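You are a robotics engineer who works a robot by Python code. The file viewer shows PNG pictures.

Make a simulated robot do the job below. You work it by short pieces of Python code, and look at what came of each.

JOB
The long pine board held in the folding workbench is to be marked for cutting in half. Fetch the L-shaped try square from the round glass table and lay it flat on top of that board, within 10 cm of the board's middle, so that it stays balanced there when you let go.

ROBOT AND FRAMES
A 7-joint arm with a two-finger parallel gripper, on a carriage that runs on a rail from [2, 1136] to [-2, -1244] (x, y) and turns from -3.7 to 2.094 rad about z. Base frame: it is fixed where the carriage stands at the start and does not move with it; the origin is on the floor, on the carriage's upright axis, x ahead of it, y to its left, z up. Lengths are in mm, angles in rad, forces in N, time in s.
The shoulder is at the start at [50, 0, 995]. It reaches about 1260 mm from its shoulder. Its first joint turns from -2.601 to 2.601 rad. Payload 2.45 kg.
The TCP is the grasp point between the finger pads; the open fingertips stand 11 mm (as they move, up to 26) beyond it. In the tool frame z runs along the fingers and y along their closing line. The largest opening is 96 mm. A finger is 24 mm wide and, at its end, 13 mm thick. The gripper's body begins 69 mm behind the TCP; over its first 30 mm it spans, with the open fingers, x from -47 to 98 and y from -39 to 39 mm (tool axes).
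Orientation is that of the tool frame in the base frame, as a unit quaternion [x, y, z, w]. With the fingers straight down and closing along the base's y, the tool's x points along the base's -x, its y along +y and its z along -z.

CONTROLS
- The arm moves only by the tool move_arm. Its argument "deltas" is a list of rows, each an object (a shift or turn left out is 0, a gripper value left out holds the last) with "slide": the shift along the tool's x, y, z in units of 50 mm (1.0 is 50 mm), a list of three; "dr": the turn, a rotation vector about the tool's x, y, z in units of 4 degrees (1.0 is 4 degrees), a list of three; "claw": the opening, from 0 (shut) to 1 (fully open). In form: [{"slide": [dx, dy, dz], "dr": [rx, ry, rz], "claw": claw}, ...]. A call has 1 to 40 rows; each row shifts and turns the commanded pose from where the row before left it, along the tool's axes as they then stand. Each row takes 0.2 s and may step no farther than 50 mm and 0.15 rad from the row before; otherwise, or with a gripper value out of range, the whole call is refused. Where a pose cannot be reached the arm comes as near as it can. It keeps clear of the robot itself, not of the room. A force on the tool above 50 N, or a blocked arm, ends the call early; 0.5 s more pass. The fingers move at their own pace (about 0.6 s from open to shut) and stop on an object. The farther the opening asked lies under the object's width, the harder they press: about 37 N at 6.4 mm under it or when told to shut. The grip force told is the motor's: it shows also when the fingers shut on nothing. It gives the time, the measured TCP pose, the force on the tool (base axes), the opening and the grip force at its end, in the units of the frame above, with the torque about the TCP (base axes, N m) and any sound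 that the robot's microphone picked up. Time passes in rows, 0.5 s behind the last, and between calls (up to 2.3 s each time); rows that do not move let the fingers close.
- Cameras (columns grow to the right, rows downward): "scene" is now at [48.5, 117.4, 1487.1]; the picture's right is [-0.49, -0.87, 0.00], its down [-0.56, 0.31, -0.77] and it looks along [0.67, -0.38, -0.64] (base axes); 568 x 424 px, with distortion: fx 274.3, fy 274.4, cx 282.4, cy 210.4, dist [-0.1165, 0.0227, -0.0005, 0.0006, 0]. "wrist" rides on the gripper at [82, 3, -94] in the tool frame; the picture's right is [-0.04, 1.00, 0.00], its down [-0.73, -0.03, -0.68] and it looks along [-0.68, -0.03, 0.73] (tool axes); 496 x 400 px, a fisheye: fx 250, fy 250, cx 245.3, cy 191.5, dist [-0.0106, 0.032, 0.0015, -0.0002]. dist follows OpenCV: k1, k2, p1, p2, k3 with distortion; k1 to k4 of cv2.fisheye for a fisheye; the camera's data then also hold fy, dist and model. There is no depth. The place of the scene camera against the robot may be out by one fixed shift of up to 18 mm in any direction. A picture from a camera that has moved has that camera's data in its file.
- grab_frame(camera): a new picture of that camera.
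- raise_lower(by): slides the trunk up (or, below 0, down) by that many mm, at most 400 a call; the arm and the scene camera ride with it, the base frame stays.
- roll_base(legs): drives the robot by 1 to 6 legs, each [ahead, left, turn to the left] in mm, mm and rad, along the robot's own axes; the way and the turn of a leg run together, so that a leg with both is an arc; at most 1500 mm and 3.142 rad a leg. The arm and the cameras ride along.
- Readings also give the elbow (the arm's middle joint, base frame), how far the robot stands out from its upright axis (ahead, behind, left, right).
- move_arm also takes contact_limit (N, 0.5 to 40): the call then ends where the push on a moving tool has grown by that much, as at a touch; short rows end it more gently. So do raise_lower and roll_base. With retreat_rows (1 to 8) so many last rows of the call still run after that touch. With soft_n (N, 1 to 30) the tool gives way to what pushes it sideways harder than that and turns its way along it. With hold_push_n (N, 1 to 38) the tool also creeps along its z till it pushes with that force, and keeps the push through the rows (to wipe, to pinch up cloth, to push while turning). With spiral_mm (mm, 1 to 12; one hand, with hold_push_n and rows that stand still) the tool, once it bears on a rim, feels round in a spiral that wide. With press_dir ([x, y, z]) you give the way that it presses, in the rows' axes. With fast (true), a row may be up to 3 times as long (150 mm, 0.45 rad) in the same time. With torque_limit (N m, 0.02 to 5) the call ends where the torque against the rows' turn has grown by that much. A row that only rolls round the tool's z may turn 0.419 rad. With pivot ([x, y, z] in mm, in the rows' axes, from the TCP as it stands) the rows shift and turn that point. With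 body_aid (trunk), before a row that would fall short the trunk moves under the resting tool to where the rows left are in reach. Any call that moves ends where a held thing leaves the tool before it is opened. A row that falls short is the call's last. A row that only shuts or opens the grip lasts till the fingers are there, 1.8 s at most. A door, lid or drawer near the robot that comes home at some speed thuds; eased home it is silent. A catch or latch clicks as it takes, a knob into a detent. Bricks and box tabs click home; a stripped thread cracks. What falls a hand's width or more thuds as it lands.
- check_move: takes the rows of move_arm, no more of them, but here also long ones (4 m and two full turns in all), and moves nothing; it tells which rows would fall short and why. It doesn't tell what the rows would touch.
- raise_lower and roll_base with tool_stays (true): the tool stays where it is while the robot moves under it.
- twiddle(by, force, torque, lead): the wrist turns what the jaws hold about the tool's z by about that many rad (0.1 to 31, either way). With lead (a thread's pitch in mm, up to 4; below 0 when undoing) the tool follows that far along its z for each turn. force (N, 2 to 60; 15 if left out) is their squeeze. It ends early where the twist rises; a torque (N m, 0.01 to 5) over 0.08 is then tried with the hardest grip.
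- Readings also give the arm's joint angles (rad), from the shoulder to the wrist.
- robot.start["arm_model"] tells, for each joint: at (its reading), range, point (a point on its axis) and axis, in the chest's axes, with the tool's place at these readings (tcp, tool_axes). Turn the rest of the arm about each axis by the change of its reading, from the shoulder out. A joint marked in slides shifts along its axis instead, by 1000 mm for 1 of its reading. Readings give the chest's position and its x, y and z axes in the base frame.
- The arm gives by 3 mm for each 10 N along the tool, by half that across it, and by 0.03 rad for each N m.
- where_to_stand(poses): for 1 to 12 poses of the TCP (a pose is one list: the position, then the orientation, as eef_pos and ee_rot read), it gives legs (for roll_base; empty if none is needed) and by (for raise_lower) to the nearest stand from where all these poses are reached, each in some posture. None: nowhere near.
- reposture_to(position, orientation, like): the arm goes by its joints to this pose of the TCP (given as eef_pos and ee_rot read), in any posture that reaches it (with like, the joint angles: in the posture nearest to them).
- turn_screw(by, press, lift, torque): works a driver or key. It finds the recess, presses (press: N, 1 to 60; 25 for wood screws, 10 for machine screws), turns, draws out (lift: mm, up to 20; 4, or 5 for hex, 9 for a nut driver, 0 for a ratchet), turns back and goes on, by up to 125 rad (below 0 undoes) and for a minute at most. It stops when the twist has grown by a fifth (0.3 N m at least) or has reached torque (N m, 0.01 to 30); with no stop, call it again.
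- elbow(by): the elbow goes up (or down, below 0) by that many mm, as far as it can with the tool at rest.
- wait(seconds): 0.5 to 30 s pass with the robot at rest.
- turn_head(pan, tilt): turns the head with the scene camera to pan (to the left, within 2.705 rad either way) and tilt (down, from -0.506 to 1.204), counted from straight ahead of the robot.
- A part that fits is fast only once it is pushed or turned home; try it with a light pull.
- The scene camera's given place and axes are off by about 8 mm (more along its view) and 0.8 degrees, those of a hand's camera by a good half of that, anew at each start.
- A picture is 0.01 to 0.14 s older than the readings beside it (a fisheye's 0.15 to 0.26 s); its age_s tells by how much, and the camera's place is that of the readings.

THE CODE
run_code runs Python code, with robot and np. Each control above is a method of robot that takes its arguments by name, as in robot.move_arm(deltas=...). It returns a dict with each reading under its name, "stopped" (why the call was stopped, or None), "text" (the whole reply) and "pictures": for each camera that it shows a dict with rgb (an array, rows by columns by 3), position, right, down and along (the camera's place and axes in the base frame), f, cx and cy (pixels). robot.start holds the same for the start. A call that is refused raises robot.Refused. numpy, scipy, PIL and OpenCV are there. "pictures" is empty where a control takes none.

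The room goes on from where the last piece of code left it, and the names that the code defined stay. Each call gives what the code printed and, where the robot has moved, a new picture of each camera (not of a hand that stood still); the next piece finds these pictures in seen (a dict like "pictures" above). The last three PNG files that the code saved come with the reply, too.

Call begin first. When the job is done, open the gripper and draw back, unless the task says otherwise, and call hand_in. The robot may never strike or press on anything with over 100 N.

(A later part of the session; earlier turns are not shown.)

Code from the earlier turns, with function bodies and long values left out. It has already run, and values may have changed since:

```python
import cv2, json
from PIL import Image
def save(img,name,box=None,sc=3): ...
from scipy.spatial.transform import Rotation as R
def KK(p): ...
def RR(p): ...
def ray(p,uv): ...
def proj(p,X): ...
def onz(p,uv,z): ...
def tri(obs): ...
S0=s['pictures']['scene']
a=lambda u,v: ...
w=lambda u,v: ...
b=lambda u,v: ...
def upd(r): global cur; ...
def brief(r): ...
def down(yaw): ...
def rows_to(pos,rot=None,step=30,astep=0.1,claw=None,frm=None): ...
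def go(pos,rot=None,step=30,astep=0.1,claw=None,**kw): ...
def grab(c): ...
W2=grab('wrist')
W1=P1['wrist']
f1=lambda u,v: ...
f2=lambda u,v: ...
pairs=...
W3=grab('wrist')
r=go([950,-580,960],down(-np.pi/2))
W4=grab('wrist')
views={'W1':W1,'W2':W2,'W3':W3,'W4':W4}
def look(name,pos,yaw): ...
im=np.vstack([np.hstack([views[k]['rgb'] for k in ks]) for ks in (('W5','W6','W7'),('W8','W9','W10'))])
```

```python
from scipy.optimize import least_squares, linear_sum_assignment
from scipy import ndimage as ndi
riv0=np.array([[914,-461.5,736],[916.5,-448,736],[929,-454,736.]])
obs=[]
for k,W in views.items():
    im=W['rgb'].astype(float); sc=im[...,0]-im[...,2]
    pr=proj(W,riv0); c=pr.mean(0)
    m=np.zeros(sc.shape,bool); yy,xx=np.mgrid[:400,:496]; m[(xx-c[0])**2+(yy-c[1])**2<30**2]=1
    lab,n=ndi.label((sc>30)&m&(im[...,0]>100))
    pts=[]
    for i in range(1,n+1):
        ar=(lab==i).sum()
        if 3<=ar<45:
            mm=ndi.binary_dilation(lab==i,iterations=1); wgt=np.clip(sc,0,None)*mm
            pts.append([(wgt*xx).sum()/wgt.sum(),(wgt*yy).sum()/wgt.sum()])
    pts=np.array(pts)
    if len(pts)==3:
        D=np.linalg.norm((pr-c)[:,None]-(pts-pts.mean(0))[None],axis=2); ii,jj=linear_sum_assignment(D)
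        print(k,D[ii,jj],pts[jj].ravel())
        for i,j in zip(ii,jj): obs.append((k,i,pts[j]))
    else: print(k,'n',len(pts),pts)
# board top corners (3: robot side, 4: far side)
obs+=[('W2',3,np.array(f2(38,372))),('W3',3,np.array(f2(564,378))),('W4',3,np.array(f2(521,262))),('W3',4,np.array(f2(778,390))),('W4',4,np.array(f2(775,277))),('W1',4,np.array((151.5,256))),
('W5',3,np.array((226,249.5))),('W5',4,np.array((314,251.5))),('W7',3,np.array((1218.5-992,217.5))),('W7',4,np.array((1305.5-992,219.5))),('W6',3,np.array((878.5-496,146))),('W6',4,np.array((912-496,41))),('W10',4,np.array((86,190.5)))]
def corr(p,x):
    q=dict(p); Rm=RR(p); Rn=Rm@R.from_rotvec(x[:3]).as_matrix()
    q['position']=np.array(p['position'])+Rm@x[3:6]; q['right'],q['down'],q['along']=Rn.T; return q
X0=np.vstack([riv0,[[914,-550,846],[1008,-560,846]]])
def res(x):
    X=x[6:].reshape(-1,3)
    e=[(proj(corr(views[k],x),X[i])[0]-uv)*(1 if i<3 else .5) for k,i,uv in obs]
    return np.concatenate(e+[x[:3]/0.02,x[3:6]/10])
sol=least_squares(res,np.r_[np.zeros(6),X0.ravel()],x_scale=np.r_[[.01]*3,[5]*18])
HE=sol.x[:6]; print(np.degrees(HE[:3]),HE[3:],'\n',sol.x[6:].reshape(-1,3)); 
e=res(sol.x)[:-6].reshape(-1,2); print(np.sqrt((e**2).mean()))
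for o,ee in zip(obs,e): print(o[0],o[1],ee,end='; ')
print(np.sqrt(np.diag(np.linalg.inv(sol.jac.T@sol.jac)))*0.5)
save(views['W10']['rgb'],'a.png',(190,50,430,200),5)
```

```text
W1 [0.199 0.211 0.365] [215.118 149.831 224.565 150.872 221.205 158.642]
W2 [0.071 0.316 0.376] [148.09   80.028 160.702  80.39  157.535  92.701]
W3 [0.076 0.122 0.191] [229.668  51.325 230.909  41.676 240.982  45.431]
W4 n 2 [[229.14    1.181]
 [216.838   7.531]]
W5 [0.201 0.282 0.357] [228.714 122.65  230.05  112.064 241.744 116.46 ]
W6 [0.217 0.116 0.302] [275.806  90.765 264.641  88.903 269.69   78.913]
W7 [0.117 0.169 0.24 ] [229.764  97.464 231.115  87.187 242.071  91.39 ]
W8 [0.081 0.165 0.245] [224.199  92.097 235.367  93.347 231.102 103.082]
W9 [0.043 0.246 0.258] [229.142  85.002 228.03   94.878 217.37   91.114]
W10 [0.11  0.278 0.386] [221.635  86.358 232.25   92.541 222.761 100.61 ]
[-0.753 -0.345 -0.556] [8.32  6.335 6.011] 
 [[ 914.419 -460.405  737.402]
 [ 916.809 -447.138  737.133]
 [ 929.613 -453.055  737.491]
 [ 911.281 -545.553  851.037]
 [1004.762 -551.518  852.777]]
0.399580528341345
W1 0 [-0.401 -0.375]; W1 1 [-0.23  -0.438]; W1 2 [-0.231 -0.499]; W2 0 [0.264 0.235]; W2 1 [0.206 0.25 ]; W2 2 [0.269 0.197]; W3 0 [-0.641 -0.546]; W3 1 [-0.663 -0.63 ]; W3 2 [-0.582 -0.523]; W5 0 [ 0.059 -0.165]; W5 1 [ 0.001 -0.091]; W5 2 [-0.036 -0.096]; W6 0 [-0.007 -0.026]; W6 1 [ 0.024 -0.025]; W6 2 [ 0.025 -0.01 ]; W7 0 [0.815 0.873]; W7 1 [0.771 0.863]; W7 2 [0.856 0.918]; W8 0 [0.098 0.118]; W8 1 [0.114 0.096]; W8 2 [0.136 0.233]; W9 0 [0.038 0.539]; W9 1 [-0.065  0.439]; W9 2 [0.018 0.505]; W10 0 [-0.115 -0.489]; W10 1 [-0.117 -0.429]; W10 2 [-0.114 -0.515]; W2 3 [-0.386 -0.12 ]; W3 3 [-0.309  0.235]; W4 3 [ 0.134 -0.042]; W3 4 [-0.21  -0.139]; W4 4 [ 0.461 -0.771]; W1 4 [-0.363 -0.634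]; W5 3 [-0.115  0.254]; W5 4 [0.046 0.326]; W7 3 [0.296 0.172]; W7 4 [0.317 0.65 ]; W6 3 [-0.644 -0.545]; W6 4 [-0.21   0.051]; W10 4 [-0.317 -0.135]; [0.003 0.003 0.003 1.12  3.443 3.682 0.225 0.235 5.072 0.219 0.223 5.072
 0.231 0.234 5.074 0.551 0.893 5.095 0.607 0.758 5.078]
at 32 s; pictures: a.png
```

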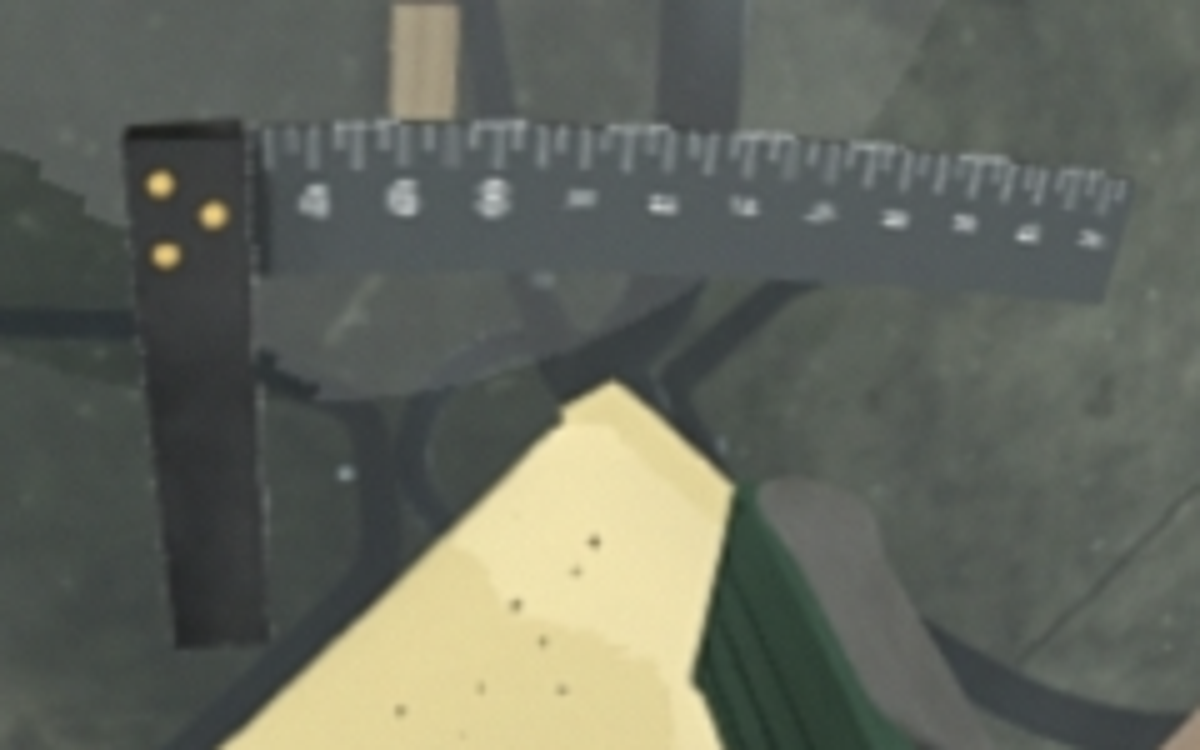

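```python
C=lambda p:corr(p,HE)
W10=C(views['W10']); f10=lambda u,v:(190+u/5-.5,50+v/5-.5)
stock=np.array([onz(W10,f10(*uv),737) for uv in [(124,140),(243,134),(267,642),(176,648)]]); print(stock)
print('blade',[onz(W10,f10(*uv),z) for uv,z in [((250,120),729),((262,276),729),((1134,178),723),((1102,304),723)]])
for k,(u,v) in pairs.items(): print(k,tri([(C(W1),f1(*u)),(C(W2),f2(*v))])[0])
print('bench feet',onz(S0,(403,273),0),onz(S0,(451,251),0))
r=go([750,-420,1010],down(0))
r=go([650,-400,1010],down(-0.9))
r=upd(robot.roll_base(legs=[[0,-1150,0]])); print(r['text'])
```

```text
[[ 908.515 -471.003  737.   ]
 [ 897.485 -448.477  737.   ]
 [1023.847 -387.176  737.   ]
 [1036.17  -408.924  737.   ]]
blade [array([ 896.281, -447.69 ,  729.   ]), array([ 929.76 , -430.129,  729.   ]), array([ 800.134, -249.188,  723.   ]), array([ 831.883, -231.762,  723.   ])]
riv1 [ 913.709 -459.902  739.2  ]
riv2 [ 915.967 -446.48   739.274]
riv3 [ 928.444 -452.555  740.084]
endL [1030.61  -408.183  743.072]
endR [1018.378 -387.895  743.037]
cornL [ 908.405 -469.838  737.282]
n4 [ 906.284 -427.047  732.263]
n6 [ 897.086 -409.737  732.66 ]
n8 [ 888.964 -391.772  731.451]
n12 [ 871.911 -356.327  729.893]
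n16 [ 854.778 -320.194  727.593]
spot [ 953.489 -326.092  742.207]
spot2 [ 978.962 -334.157  743.861]
spot3 [1024.72  -344.325  744.478]
clothc [ 915.754 -343.42   733.744]
bench feet [  628.653 -1152.671     0.   ] [  577.67  -1632.762     0.   ]
{'stopped': None, 'clock': 33.8, 'eef_pos': [750.7, -419.8, 1010.4], 'ee_rot': [0.0, 1.0, 0.0, 0.0], 'force': [0.0, -1.0, -0.7], 'torque': [0.0, -0.02, 0.01], 'width': 95.9, 'grasp_force': 0.0, 'joint angles': [0.539, 1.847, 0.192, 0.195, 0.0, -1.847, -0.541], 'robot x, y, heading': [-3.7, -1.0, 0.001]}
{'stopped': None, 'clock': 36.2, 'eef_pos': [650.4, -400.3, 1009.3], 'ee_rot': [0.435, 0.9, 0.0, 0.003], 'force': [0.4, 0.0, 0.4], 'torque': [0.0, -0.01, 0.0], 'width': 95.9, 'grasp_force': 0.0, 'joint angles': [0.588, 1.881, 0.147, 0.15, 0.0, -1.876, 0.309], 'robot x, y, heading': [-3.7, -1.0, 0.001]}
clock: 41.9
eef_pos: [650.1, -1547.2, 1009.8]
ee_rot: [0.432, 0.902, -0.001, 0.002]
force: [-0.1, 0.4, -0.2]
torque: [-0.03, -0.02, 0.0]
width: 95.9
grasp_force: 0.0
joint angles: [0.588, 1.88, 0.147, 0.15, 0.0, -1.876, 0.309]
elbow: [570.8, -1494.8, 1193.6]
trunk travel left (down, up): [-500.0, 210.0]
robot x, y, heading: [0.2, -1149.9, 0.005]
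stands out: [708.0, 267.0, 2495.0, 452.0]
chest position: [-1.9, -1148.1, 995.2]
chest axes: [[1.0, 0.0044, 0.0], [-0.0044, 1.0, 0.0001], [0.0, -0.0001, 1.0]]
head pan, tilt: [-0.513, 0.691]
at 42 s; pictures: scene, wrist
```

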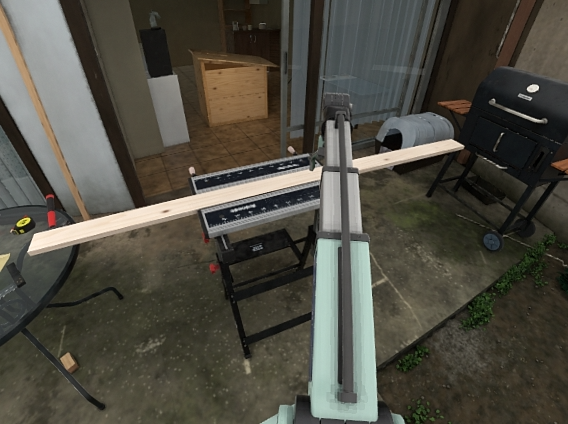

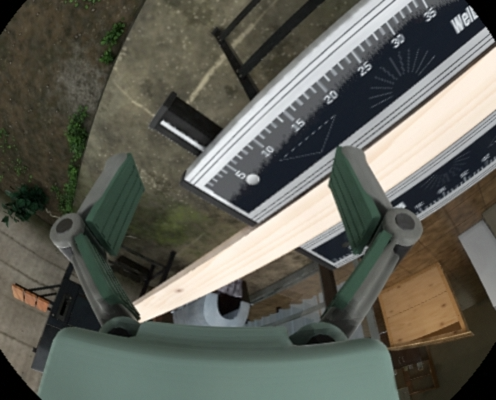

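```python
S1=seen['scene']; views['W11']=seen['wrist']
save(S1['rgb'],'a.png',(400,110,500,180),10)
look('W12',[720,-1880,1080],-1.45)
save(views['W12']['rgb'],'b.png',None,2.5)
look('W13',[500,-2040,1080],-1.0)
save(views['W13']['rgb'],'c.png',None,2.5)
```

```text
{'stopped': None, 'clock': 44.9, 'eef_pos': [719.4, -1878.7, 1078.9], 'ee_rot': [0.662, 0.749, -0.001, 0.0], 'force': [0.6, -0.6, 0.4], 'torque': [-0.01, 0.01, 0.01], 'width': 95.9, 'grasp_force': 0.1, 'joint angles': [0.831, 1.864, 0.288, 0.29, -0.003, -1.868, 0.62], 'robot x, y, heading': [0.3, -1149.6, 0.005]}
{'stopped': None, 'clock': 48.1, 'eef_pos': [499.6, -2038.5, 1078.5], 'ee_rot': [0.483, 0.876, 0.004, 0.0], 'force': [0.2, 0.3, -0.6], 'torque': [0.02, 0.0, 0.01], 'width': 95.9, 'grasp_force': 0.0, 'joint angles': [1.108, 1.864, 0.29, 0.293, 0.007, -1.866, -0.094], 'robot x, y, heading': [0.3, -1149.6, 0.005]}
at 49 s; pictures: scene, wrist, a.png, b.png, c.png
```

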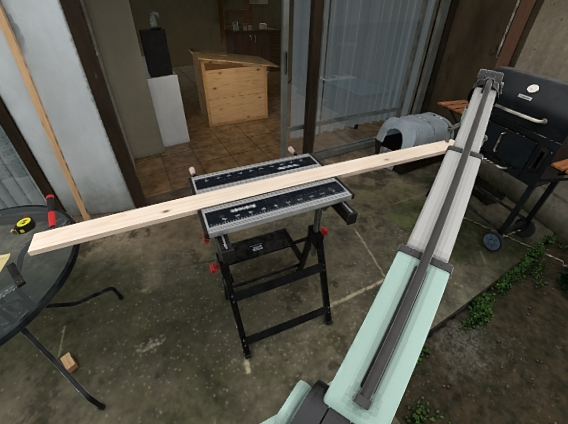

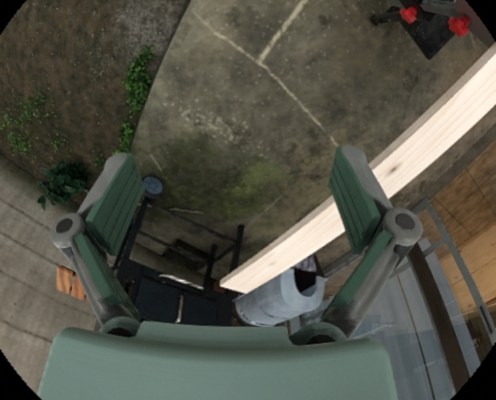

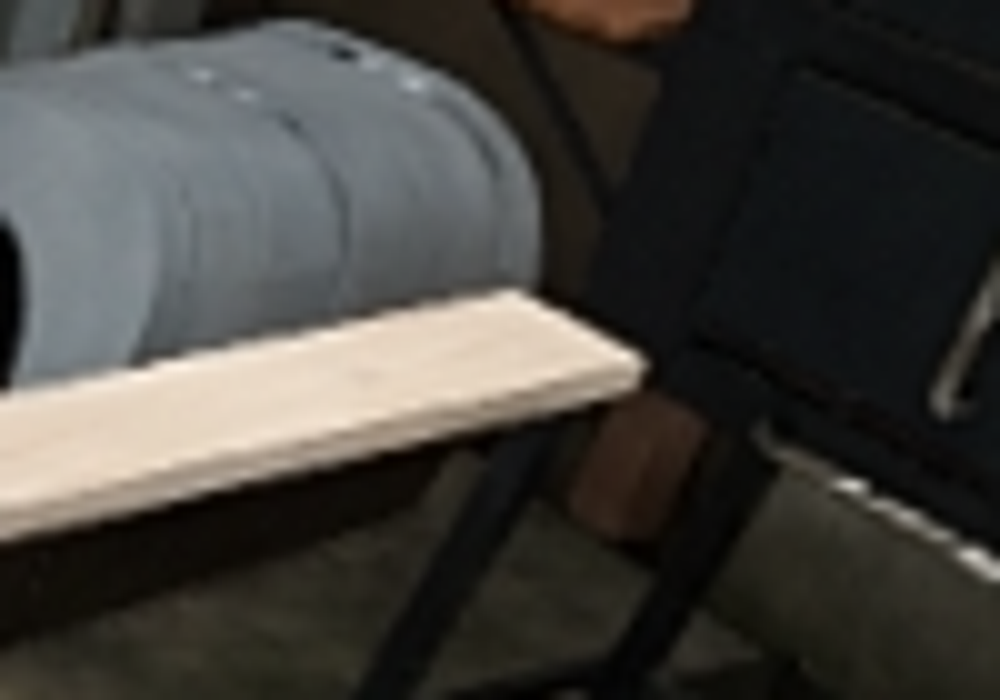

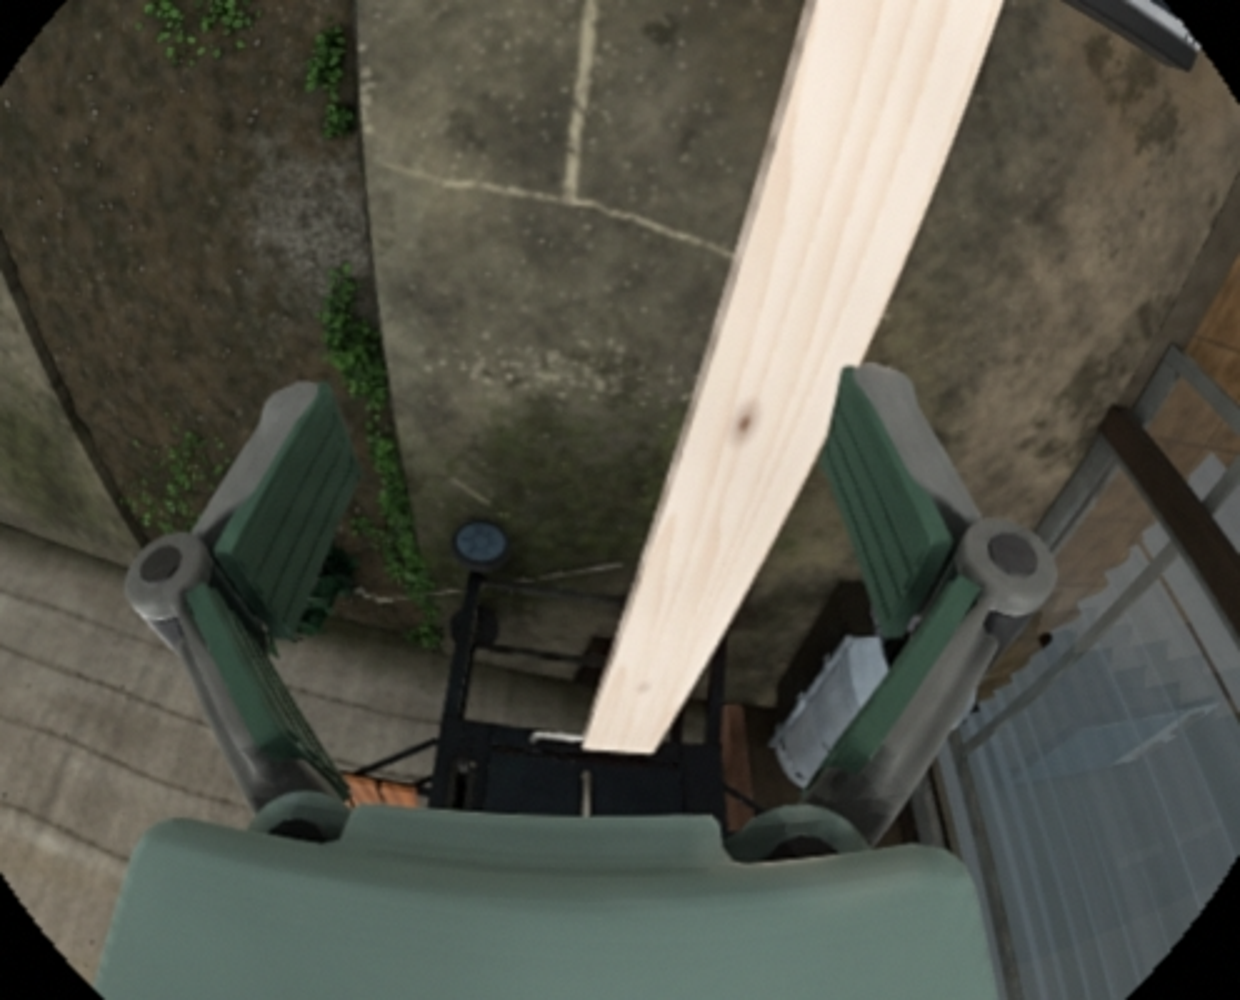

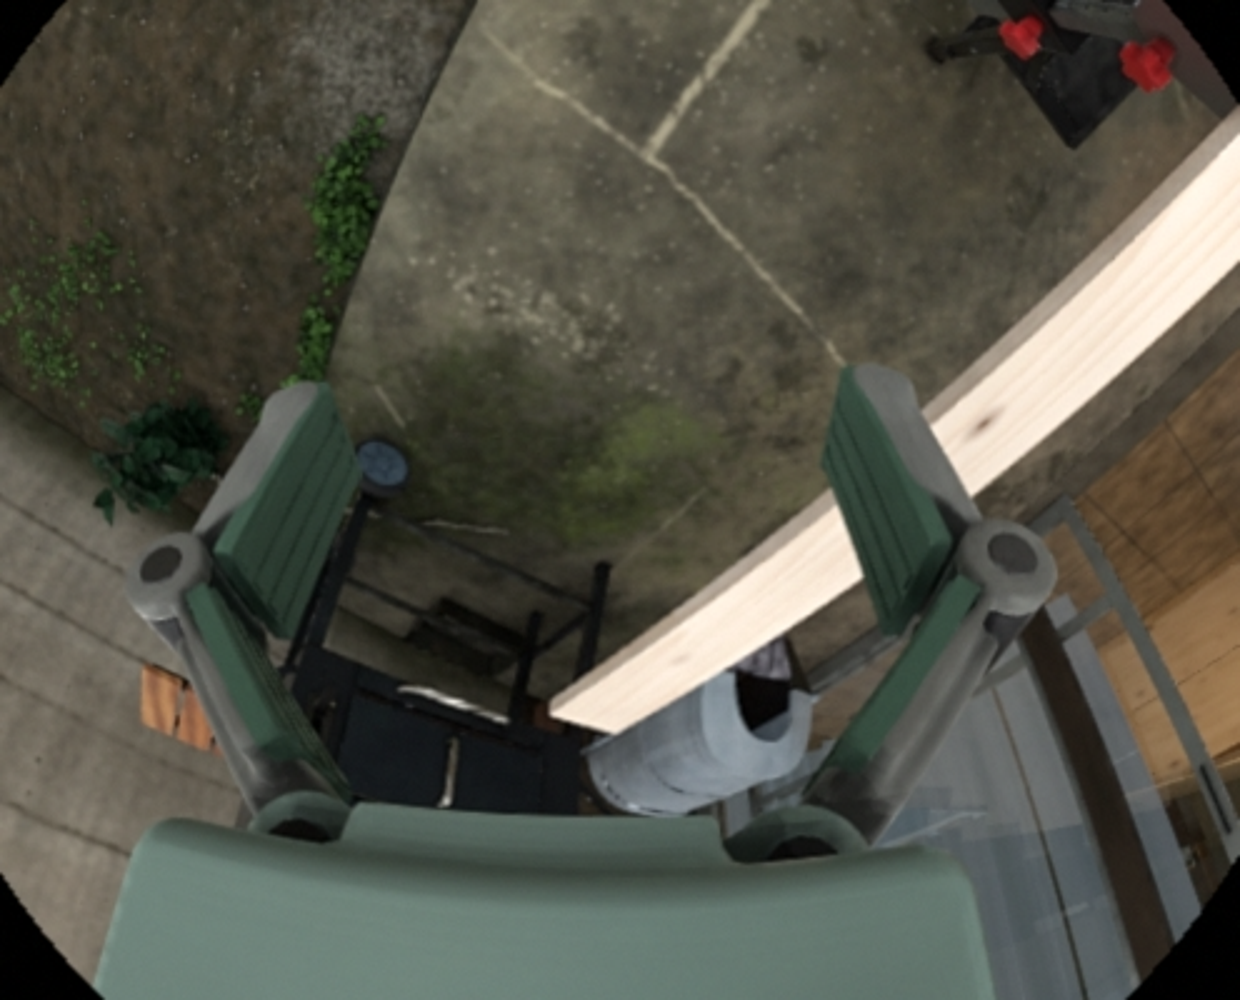

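```python
W12=C(views['W12']);W13=C(views['W13'])
for nm,u,v in [('farL',(584,749),(551,714)),('farR',(655,753),(614,734)),('knot',(744,424),(984,424)),('knot2',(642,687),(682,658))]:
    print(nm,tri([(W12,f2(*u)),(W13,f2(*v))]),onz(W12,f2(*u),852),onz(W13,f2(*v),852))
print('scene far',onz(S1,(400+51.2-.5,110+28.8-.5),852),onz(S1,(400+64.5-.5,110+36.0-.5),852))
print('scene near',onz(S1,(33.5,234),852),onz(S1,(27.5,251),852))
look('W14',[680,-1560,1050],-0.3)
look('W15',[760,-1520,1000],0)
save(views['W14']['rgb'],'a.png',None,2.5)
save(views['W15']['rgb'],'b.png',None,2.5)
```

```text
farL (array([  744.825, -2599.035,   856.82 ]), [0.8, 0.8]) [  745.428 -2613.289   852.   ] [  748.189 -2606.855   852.   ]
farR (array([  843.136, -2620.416,   851.03 ]), [0.3, 0.3]) [  842.615 -2617.23    852.   ] [  842.362 -2619.058   852.   ]
knot (array([  823.519, -2049.133,   852.9  ]), [0.3, 0.3]) [  823.985 -2050.14    852.   ] [  824.193 -2049.125   852.   ]
knot2 (array([  798.886, -2408.945,   856.712]), [0.2, 0.2]) [  800.123 -2418.322   852.   ] [  803.581 -2415.169   852.   ]
scene far [  814.042 -2566.957   852.   ] [  719.886 -2554.387   852.   ]
scene near [1037.258 -555.751  852.   ] [ 947.926 -548.901  852.   ]
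{'stopped': None, 'clock': 52.9, 'eef_pos': [677.5, -1558.9, 1050.0], 'ee_rot': [0.148, 0.989, -0.002, -0.001], 'force': [-0.5, -0.4, -0.4], 'torque': [0.02, -0.02, -0.03], 'width': 95.9, 'grasp_force': 0.0, 'joint angles': [0.581, 1.916, 0.169, 0.171, -0.005, -1.918, -0.281], 'robot x, y, heading': [0.3, -1149.6, 0.005]}
{'stopped': None, 'clock': 54.9, 'eef_pos': [760.9, -1520.3, 998.9], 'ee_rot': [-0.001, 1.0, 0.002, -0.003], 'force': [0.1, 0.7, 0.8], 'torque': [-0.05, -0.03, 0.01], 'width': 95.9, 'grasp_force': 0.0, 'joint angles': [0.487, 1.838, 0.187, 0.188, 0.002, -1.845, -0.485], 'robot x, y, heading': [0.3, -1149.6, 0.005]}
at 55 s; pictures: scene, wrist, a.png, b.png
```

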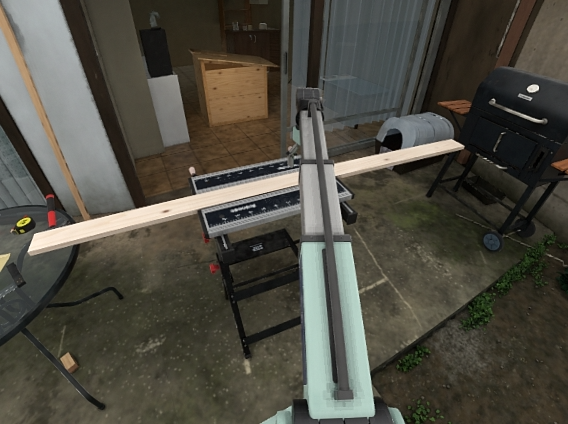

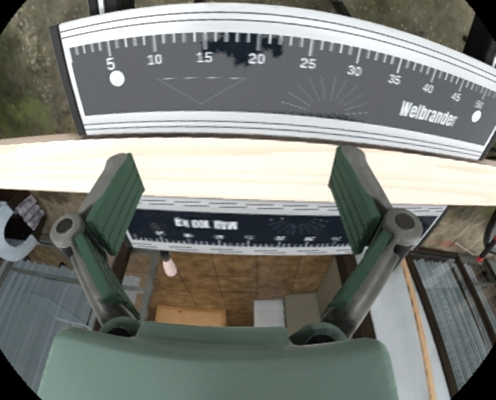

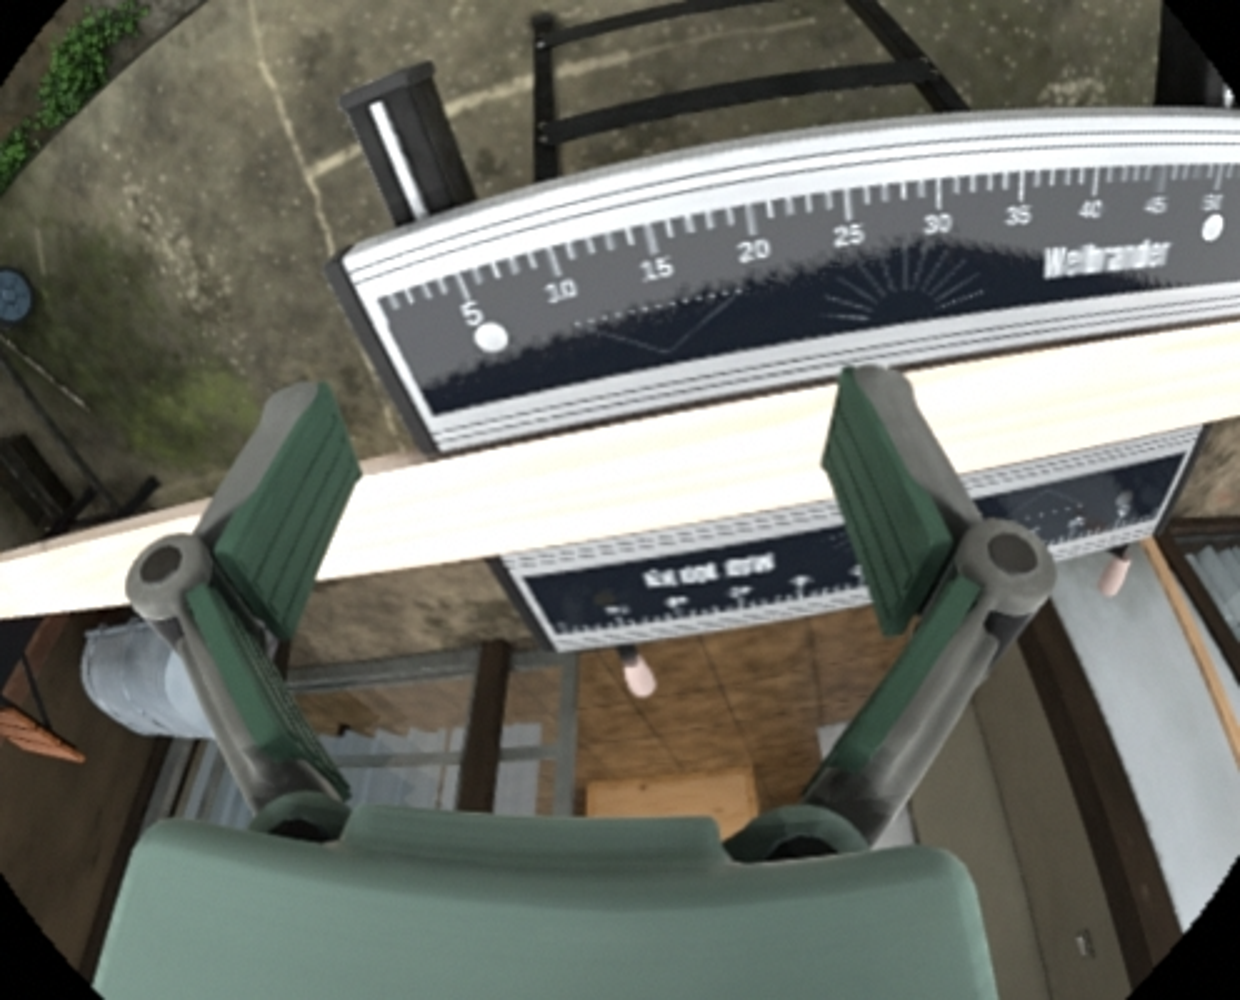

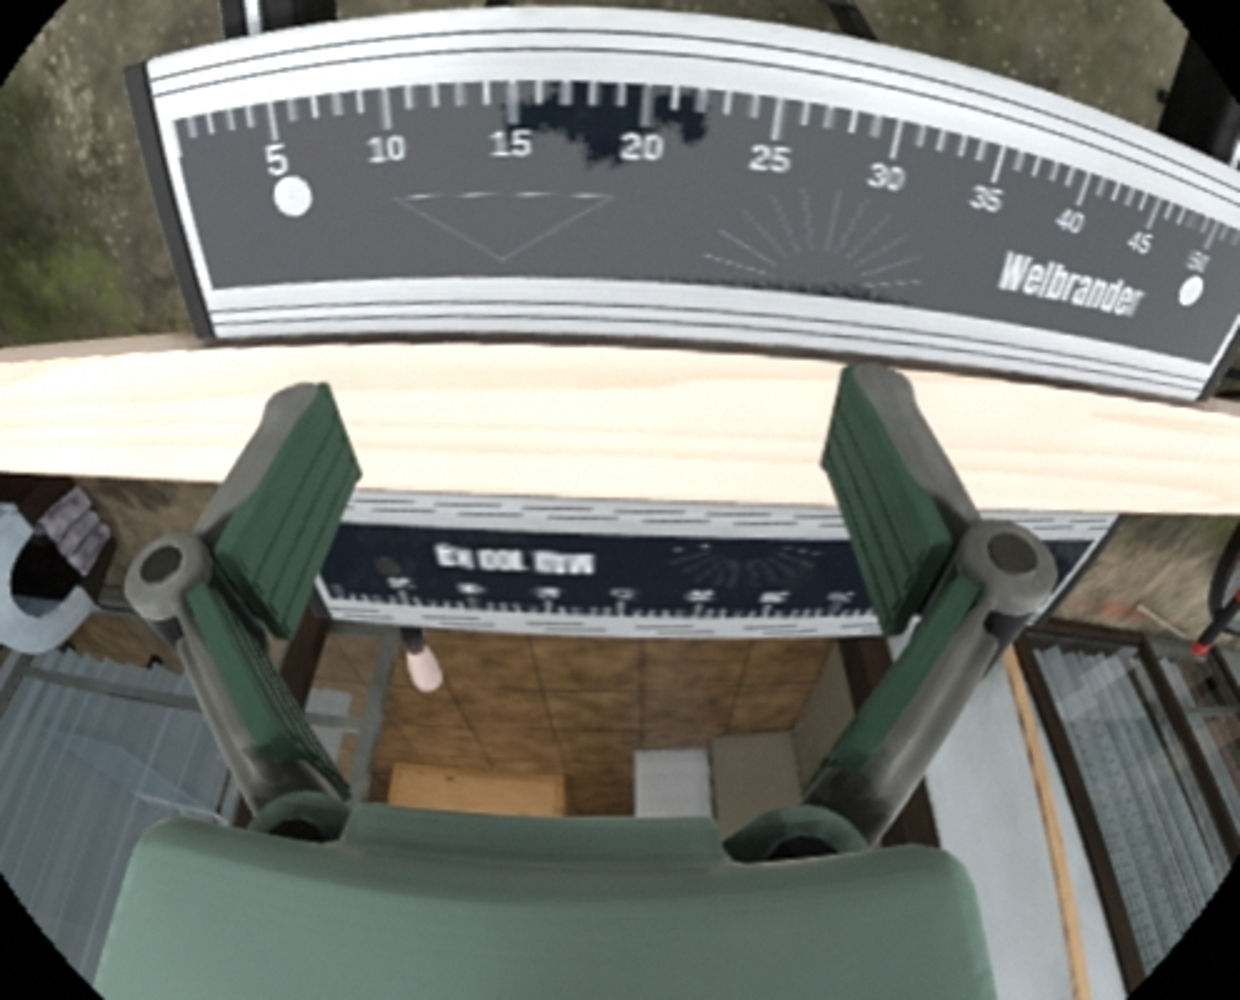

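```python
W14=C(views['W14']);W15=C(views['W15']);W11=C(views['W11'])
print('dot1',tri([(W14,f2(491,337)),(W15,f2(293,196)),(W11,(252.3,179))]))
print('dot2',tri([(W14,f2(1213,228)),(W15,f2(1191,291))]))
for nm,u,v in [('15',(656,268),(511,144)),('20',(753,250),(642,147)),('25',(849,235),(770,159)),('30',(937,223),(886,178)),('tri',(668,352),(502,261)),('farjaw corner',(556,650),(330,616))]:
    print(nm,tri([(W14,f2(*u)),(W15,f2(*v))]))
print('edges15',[onz(W15,f2(*uv),852) for uv in [(400,344),(620,347),(800,358),(400,489),(620,497),(800,503)]])
look('W16',[850,-1250,1060],0.8)
look('W17',[850,-830,1080],1.5)
save(views['W17']['rgb'],'a.png',None,2.5)
look('W18',[700,-700,1080],0.6)
save(views['W18']['rgb'],'b.png',None,2.5)
```

```text
dot1 (array([  747.187, -1649.614,   851.727]), [0.6, 0.2, 0.7])
dot2 (array([  782.915, -1205.259,   852.803]), [0.3, 0.3])
15 (array([  738.621, -1553.389,   850.919]), [0.1, 0.1])
20 (array([  742.286, -1503.8  ,   852.25 ]), [0.1, 0.1])
25 (array([  745.997, -1454.32 ,   853.276]), [0.2, 0.2])
30 (array([  751.022, -1404.079,   850.131]), [0.0, 0.0])
tri (array([  787.664, -1561.897,   852.97 ]), [0.4, 0.4])
farjaw corner (array([ 1043.585, -1735.357,   856.171]), [0.4, 0.4])
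edges15 [array([  825.41 , -1616.324,   852.   ]), array([  832.89 , -1514.698,   852.   ]), array([  839.16 , -1431.383,   852.   ]), array([  918.155, -1640.803,   852.   ]), array([  927.138, -1517.403,   852.   ]), array([  934.944, -1415.857,   852.   ])]
{'stopped': None, 'clock': 58.1, 'eef_pos': [850.1, -1250.2, 1057.4], 'ee_rot': [-0.389, 0.921, -0.004, 0.001], 'force': [1.5, -0.3, -0.1], 'torque': [0.02, -0.01, -0.01], 'width': 95.9, 'grasp_force': 0.0, 'joint angles': [0.129, 1.904, 0.197, 0.199, -0.007, -1.899, -0.929], 'robot x, y, heading': [0.3, -1149.6, 0.005]}
{'stopped': None, 'clock': 62.3, 'eef_pos': [851.0, -830.6, 1081.7], 'ee_rot': [-0.681, 0.732, -0.002, -0.001], 'force': [0.2, -0.1, 0.6], 'torque': [-0.02, 0.01, -0.03], 'width': 95.9, 'grasp_force': 0.0, 'joint angles': [-0.374, 1.909, 0.227, 0.229, -0.003, -1.909, -1.122], 'robot x, y, heading': [0.3, -1149.6, 0.005]}
{'stopped': None, 'clock': 64.9, 'eef_pos': [698.2, -698.8, 1081.6], 'ee_rot': [-0.294, 0.956, 0.003, 0.0], 'force': [1.0, 0.3, -0.3], 'torque': [-0.01, -0.03, -0.02], 'width': 95.9, 'grasp_force': 0.1, 'joint angles': [-0.597, 1.937, 0.192, 0.194, 0.009, -1.936, 0.007], 'robot x, y, heading': [0.3, -1149.6, 0.005]}
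at 65 s; pictures: scene, wrist, a.png, b.png
```

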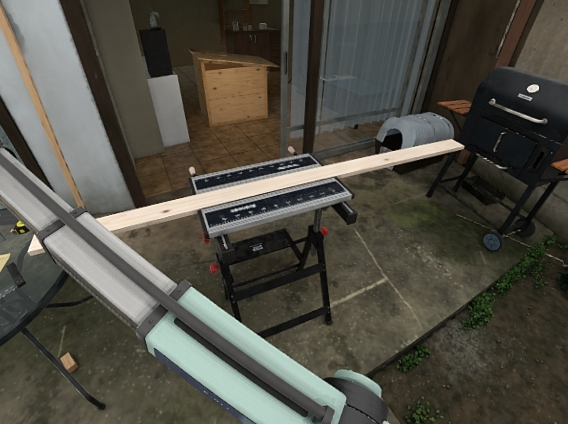

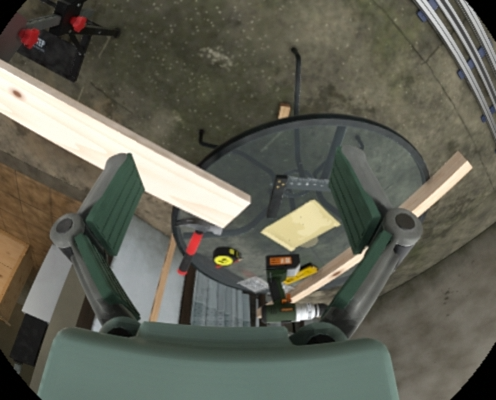

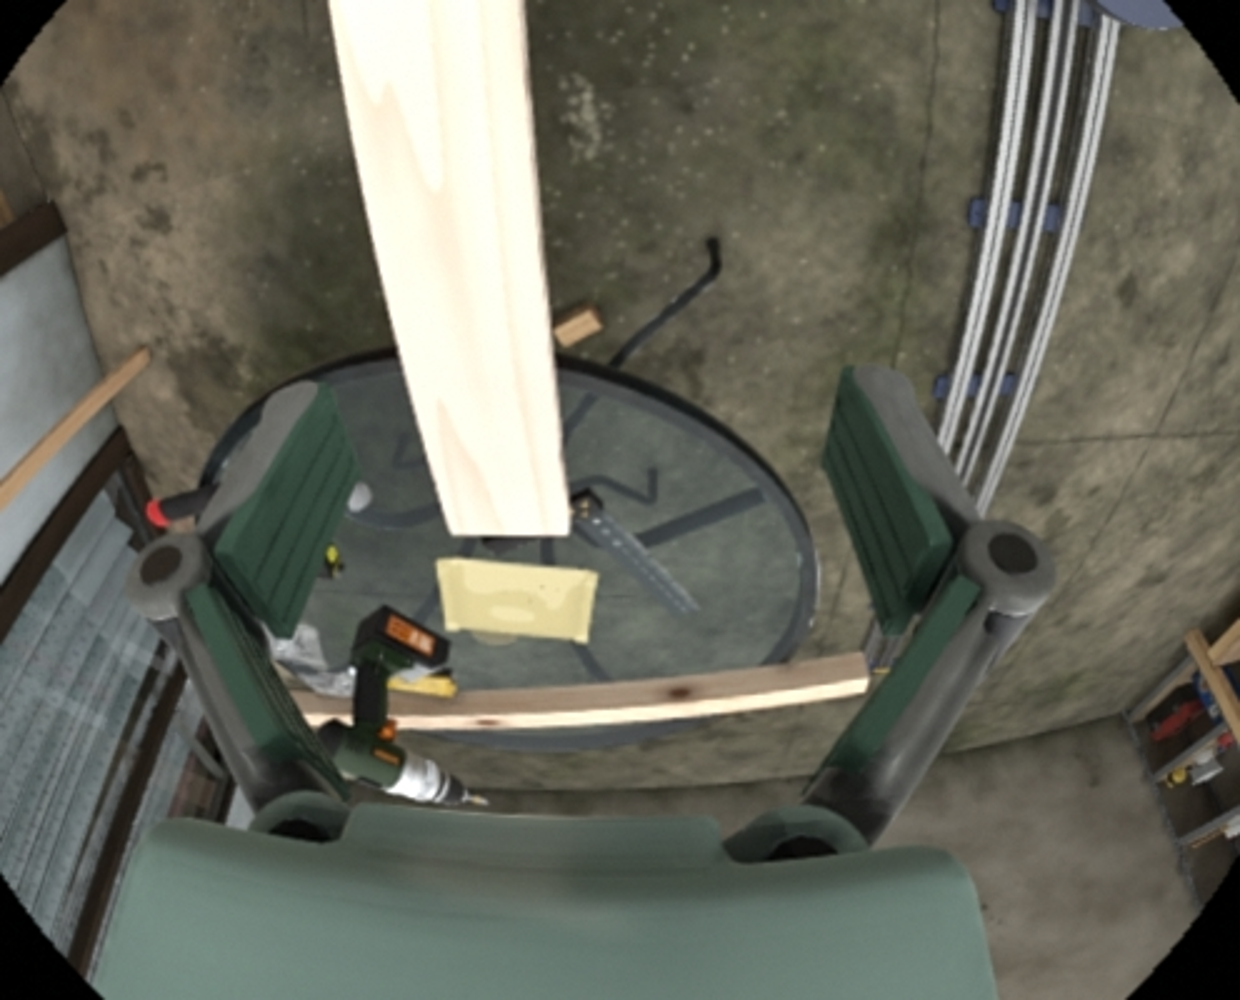

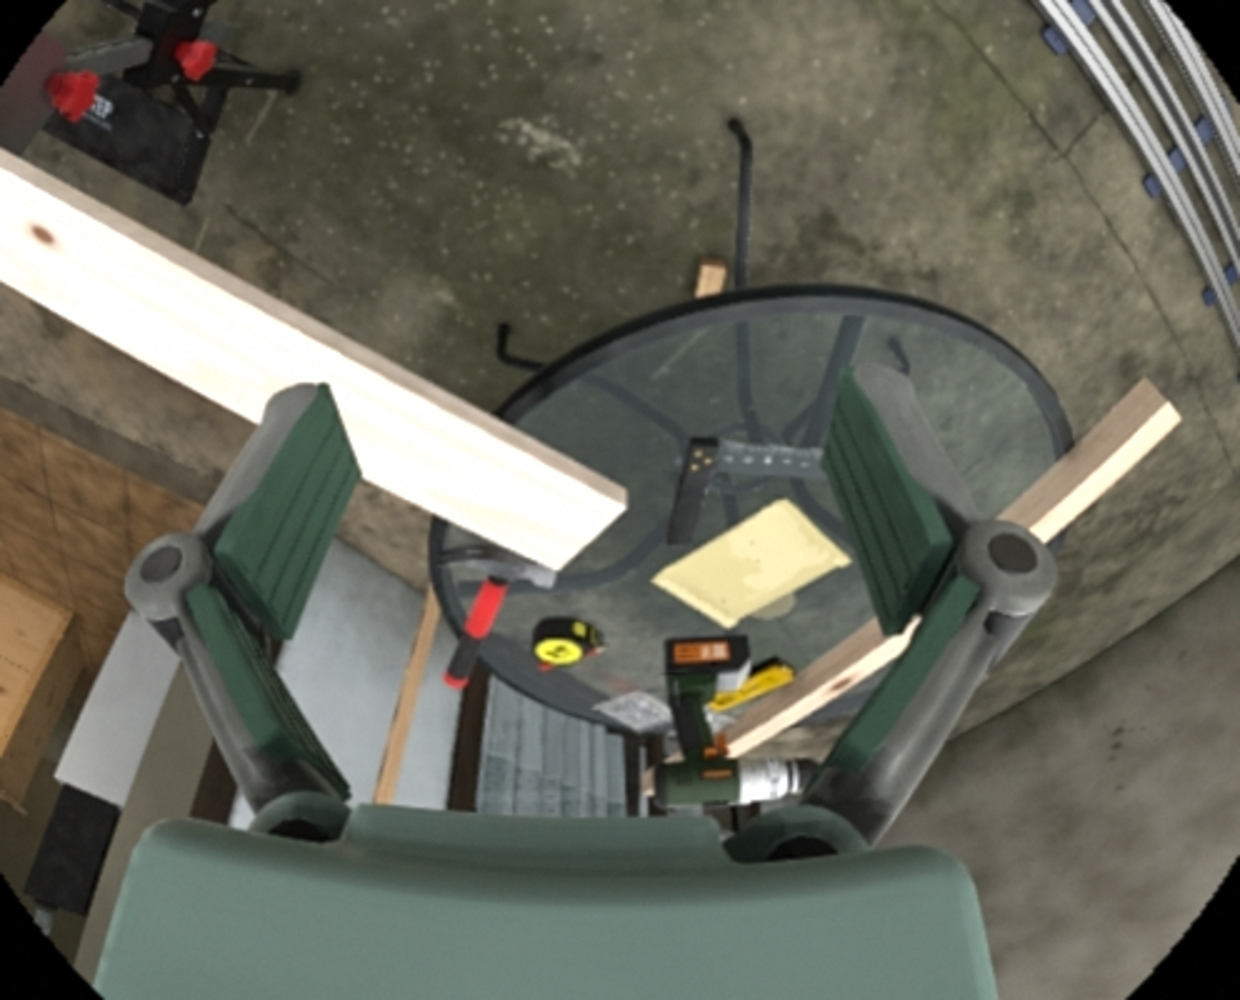

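```python
W17=C(views['W17']);W18=C(views['W18'])
for nm,u,v in [('nearRobot',(568,535),(625,509)),('nearFar',(452,535),(558,571))]:
    print(nm,tri([(W17,f2(*u)),(W18,f2(*v))]),onz(W17,f2(*u),852),onz(W18,f2(*v),852))
print('knot near',onz(W18,f2(42,235),852))
r=go([720,-1150,1030],down(0.452))
r=upd(robot.roll_base(legs=[[0,800,0]])); brief(r)
r=go([890,-450,930],down(0.452),claw=0.6)
robot.wait(seconds=1)
views['W19']=grab('wrist')
W=C(views['W19'])
def overlay(W,pts,name,box=None,sc=3):
    im=Image.fromarray(W['rgb'].astype(np.uint8))
    if box is None: box=(0,0,im.width,im.height)
    im=np.array(im.crop(box).resize((int((box[2]-box[0])*sc),int((box[3]-box[1])*sc)),Image.BICUBIC))
    for u in proj(W,pts):
        cv2.drawMarker(im,(int((u[0]+.5-box[0])*sc),int((u[1]+.5-box[1])*sc)),(255,0,255),cv2.MARKER_CROSS,9,1)
    Image.fromarray(im).save(name)
RIV=sol.x[6:15].reshape(3,3)
overlay(W,np.vstack([stock,RIV]),'a.png',(140,20,440,260),4)
```

```text
nearRobot (array([ 912.212, -546.687,  853.714]), [0.0, 0.0]) [ 912.627 -544.805  852.   ] [ 913.718 -545.696  852.   ]
nearFar (array([1006.106, -552.726,  852.647]), [0.3, 0.3]) [1006.232 -552.379  852.   ] [1007.206 -552.124  852.   ]
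knot near [  906.861 -1023.26    852.   ]
{'stopped': None, 'clock': 69.3, 'eef_pos': [722.5, -1151.7, 1030.0], 'ee_rot': [-0.225, 0.974, 0.001, 0.0], 'force': [-0.4, -0.1, -0.2], 'torque': [0.0, 0.02, -0.01], 'width': 95.9, 'grasp_force': 0.1, 'joint angles': [0.01, 1.927, 0.129, 0.131, 0.002, -1.929, -0.457], 'robot x, y, heading': [0.3, -1149.6, 0.005]}
{'stopped': None, 'clock': 73.6, 'eef_pos': [725.0, -345.5, 1028.7], 'ee_rot': [-0.226, 0.974, 0.002, 0.0], 'force': [-0.5, -0.6, 0.2], 'torque': [0.01, -0.02, -0.01], 'width': 95.9, 'grasp_force': 0.0, 'joint angles': [0.009, 1.927, 0.129, 0.131, 0.0, -1.929, -0.457], 'robot x, y, heading': [1.5, -346.7, 0.008]}
{'stopped': None, 'clock': 75.7, 'eef_pos': [888.8, -449.2, 931.8], 'ee_rot': [-0.226, 0.974, 0.003, -0.001], 'force': [-0.2, 0.1, -0.3], 'torque': [-0.01, 0.0, 0.04], 'width': 57.9, 'grasp_force': 0.1, 'joint angles': [0.133, 1.751, 0.199, 0.201, 0.002, -1.754, -0.581], 'robot x, y, heading': [1.5, -346.4, 0.008]}
at 77 s; pictures: scene, wrist, a.png
```

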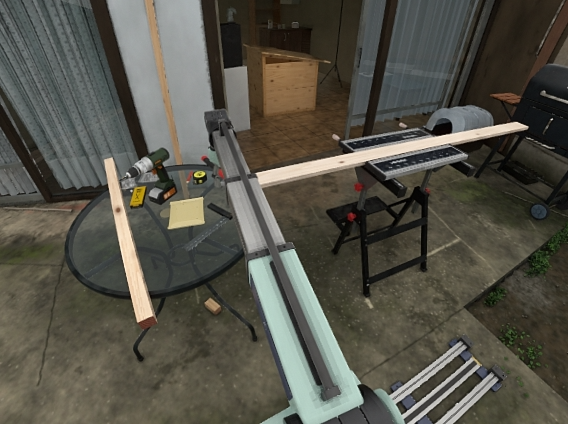

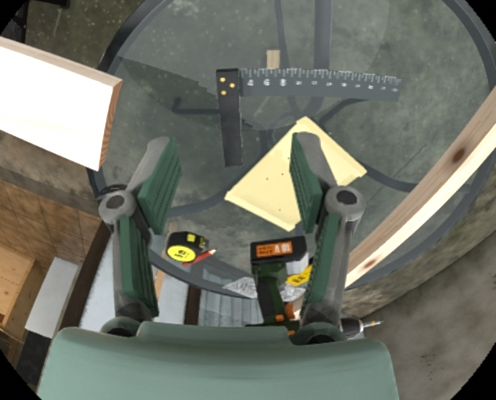

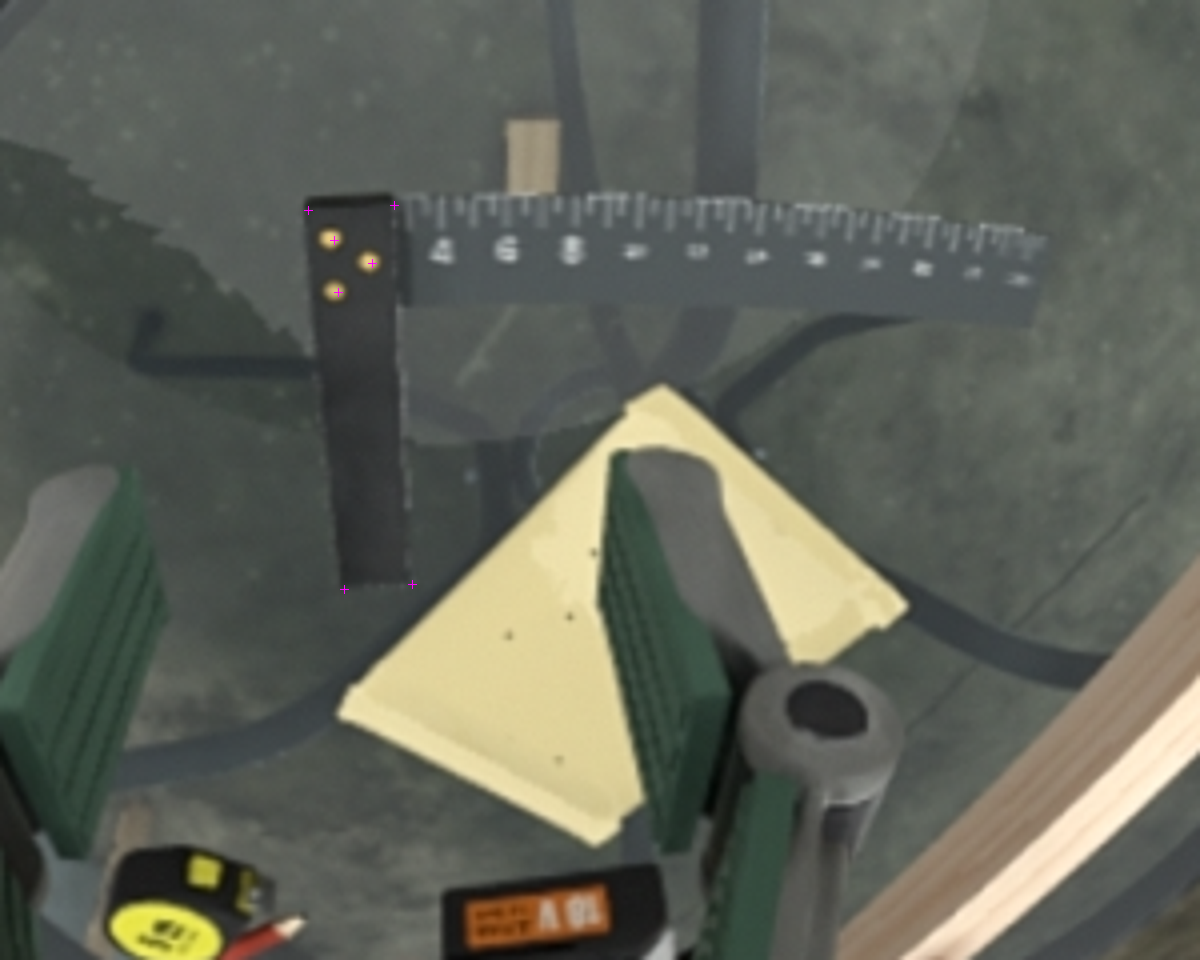

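```python
c0=stock[:2].mean(0); c1=stock[2:].mean(0); d=(c1-c0)/np.linalg.norm(c1-c0); yawS=np.arctan2(d[1],d[0]); print(c0,c1,d,yawS,np.linalg.norm(c1-c0))
G=c0+d*62+np.array([0.3,-0.6,0]); print(G)
r=go([G[0],G[1],900],down(yawS),claw=0.45,step=20)
r=go([G[0],G[1],800],down(yawS),step=10,contact_limit=5)
r=upd(robot.wait(seconds=1.5)); print(r['text'])
W=C(grab('wrist'))
overlay(W,np.vstack([stock,RIV,[G[0],G[1],737]]),'a.png',(100,0,400,300),3.5)
```

```text
[ 903.   -459.74  737.  ] [1030.009 -398.05   737.   ] [0.9   0.437 0.   ] 0.45215336588422916 141.19793304365245
[ 959.07  -433.252  737.   ]
{'stopped': None, 'clock': 78.2, 'eef_pos': [960.5, -434.0, 900.1], 'ee_rot': [-0.225, 0.974, -0.006, -0.001], 'force': [0.1, 0.4, -0.7], 'torque': [-0.03, 0.04, -0.01], 'width': 42.6, 'grasp_force': 0.1, 'joint angles': [0.103, 1.703, 0.23, 0.232, -0.01, -1.7, -0.548], 'robot x, y, heading': [1.6, -346.4, 0.008]}
{'stopped': None, 'clock': 82.7, 'eef_pos': [958.1, -433.4, 799.9], 'ee_rot': [-0.224, 0.975, 0.001, -0.001], 'force': [0.2, -0.3, -0.2], 'torque': [0.0, 0.04, -0.03], 'width': 42.6, 'grasp_force': 0.1, 'joint angles': [0.106, 1.593, 0.225, 0.227, 0.0, -1.595, -0.548], 'robot x, y, heading': [1.6, -346.4, 0.008]}
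clock: 84.2
eef_pos: [958.2, -433.4, 799.5]
ee_rot: [-0.224, 0.975, 0.001, -0.001]
force: [0.7, 0.4, -0.5]
mean force: [0.22, 0.01, 0.27]
torque: [0.0, -0.02, 0.01]
width: 42.6
grasp_force: 0.0
joint angles: [0.106, 1.593, 0.225, 0.227, 0.002, -1.593, -0.548]
elbow: [859.6, -424.3, 1013.5]
trunk travel left (down, up): [-500.0, 210.0]
robot x, y, heading: [1.6, -346.4, 0.008]
stands out: [1007.0, 267.0, 1692.0, 1110.0]
chest position: [0.7, -345.7, 995.3]
chest axes: [[1.0, 0.0088, 0.0], [-0.0088, 1.0, 0.0], [0.0, 0.0, 1.0]]
head pan, tilt: [-0.513, 0.691]
at 84 s; pictures: scene, wrist, a.png
```

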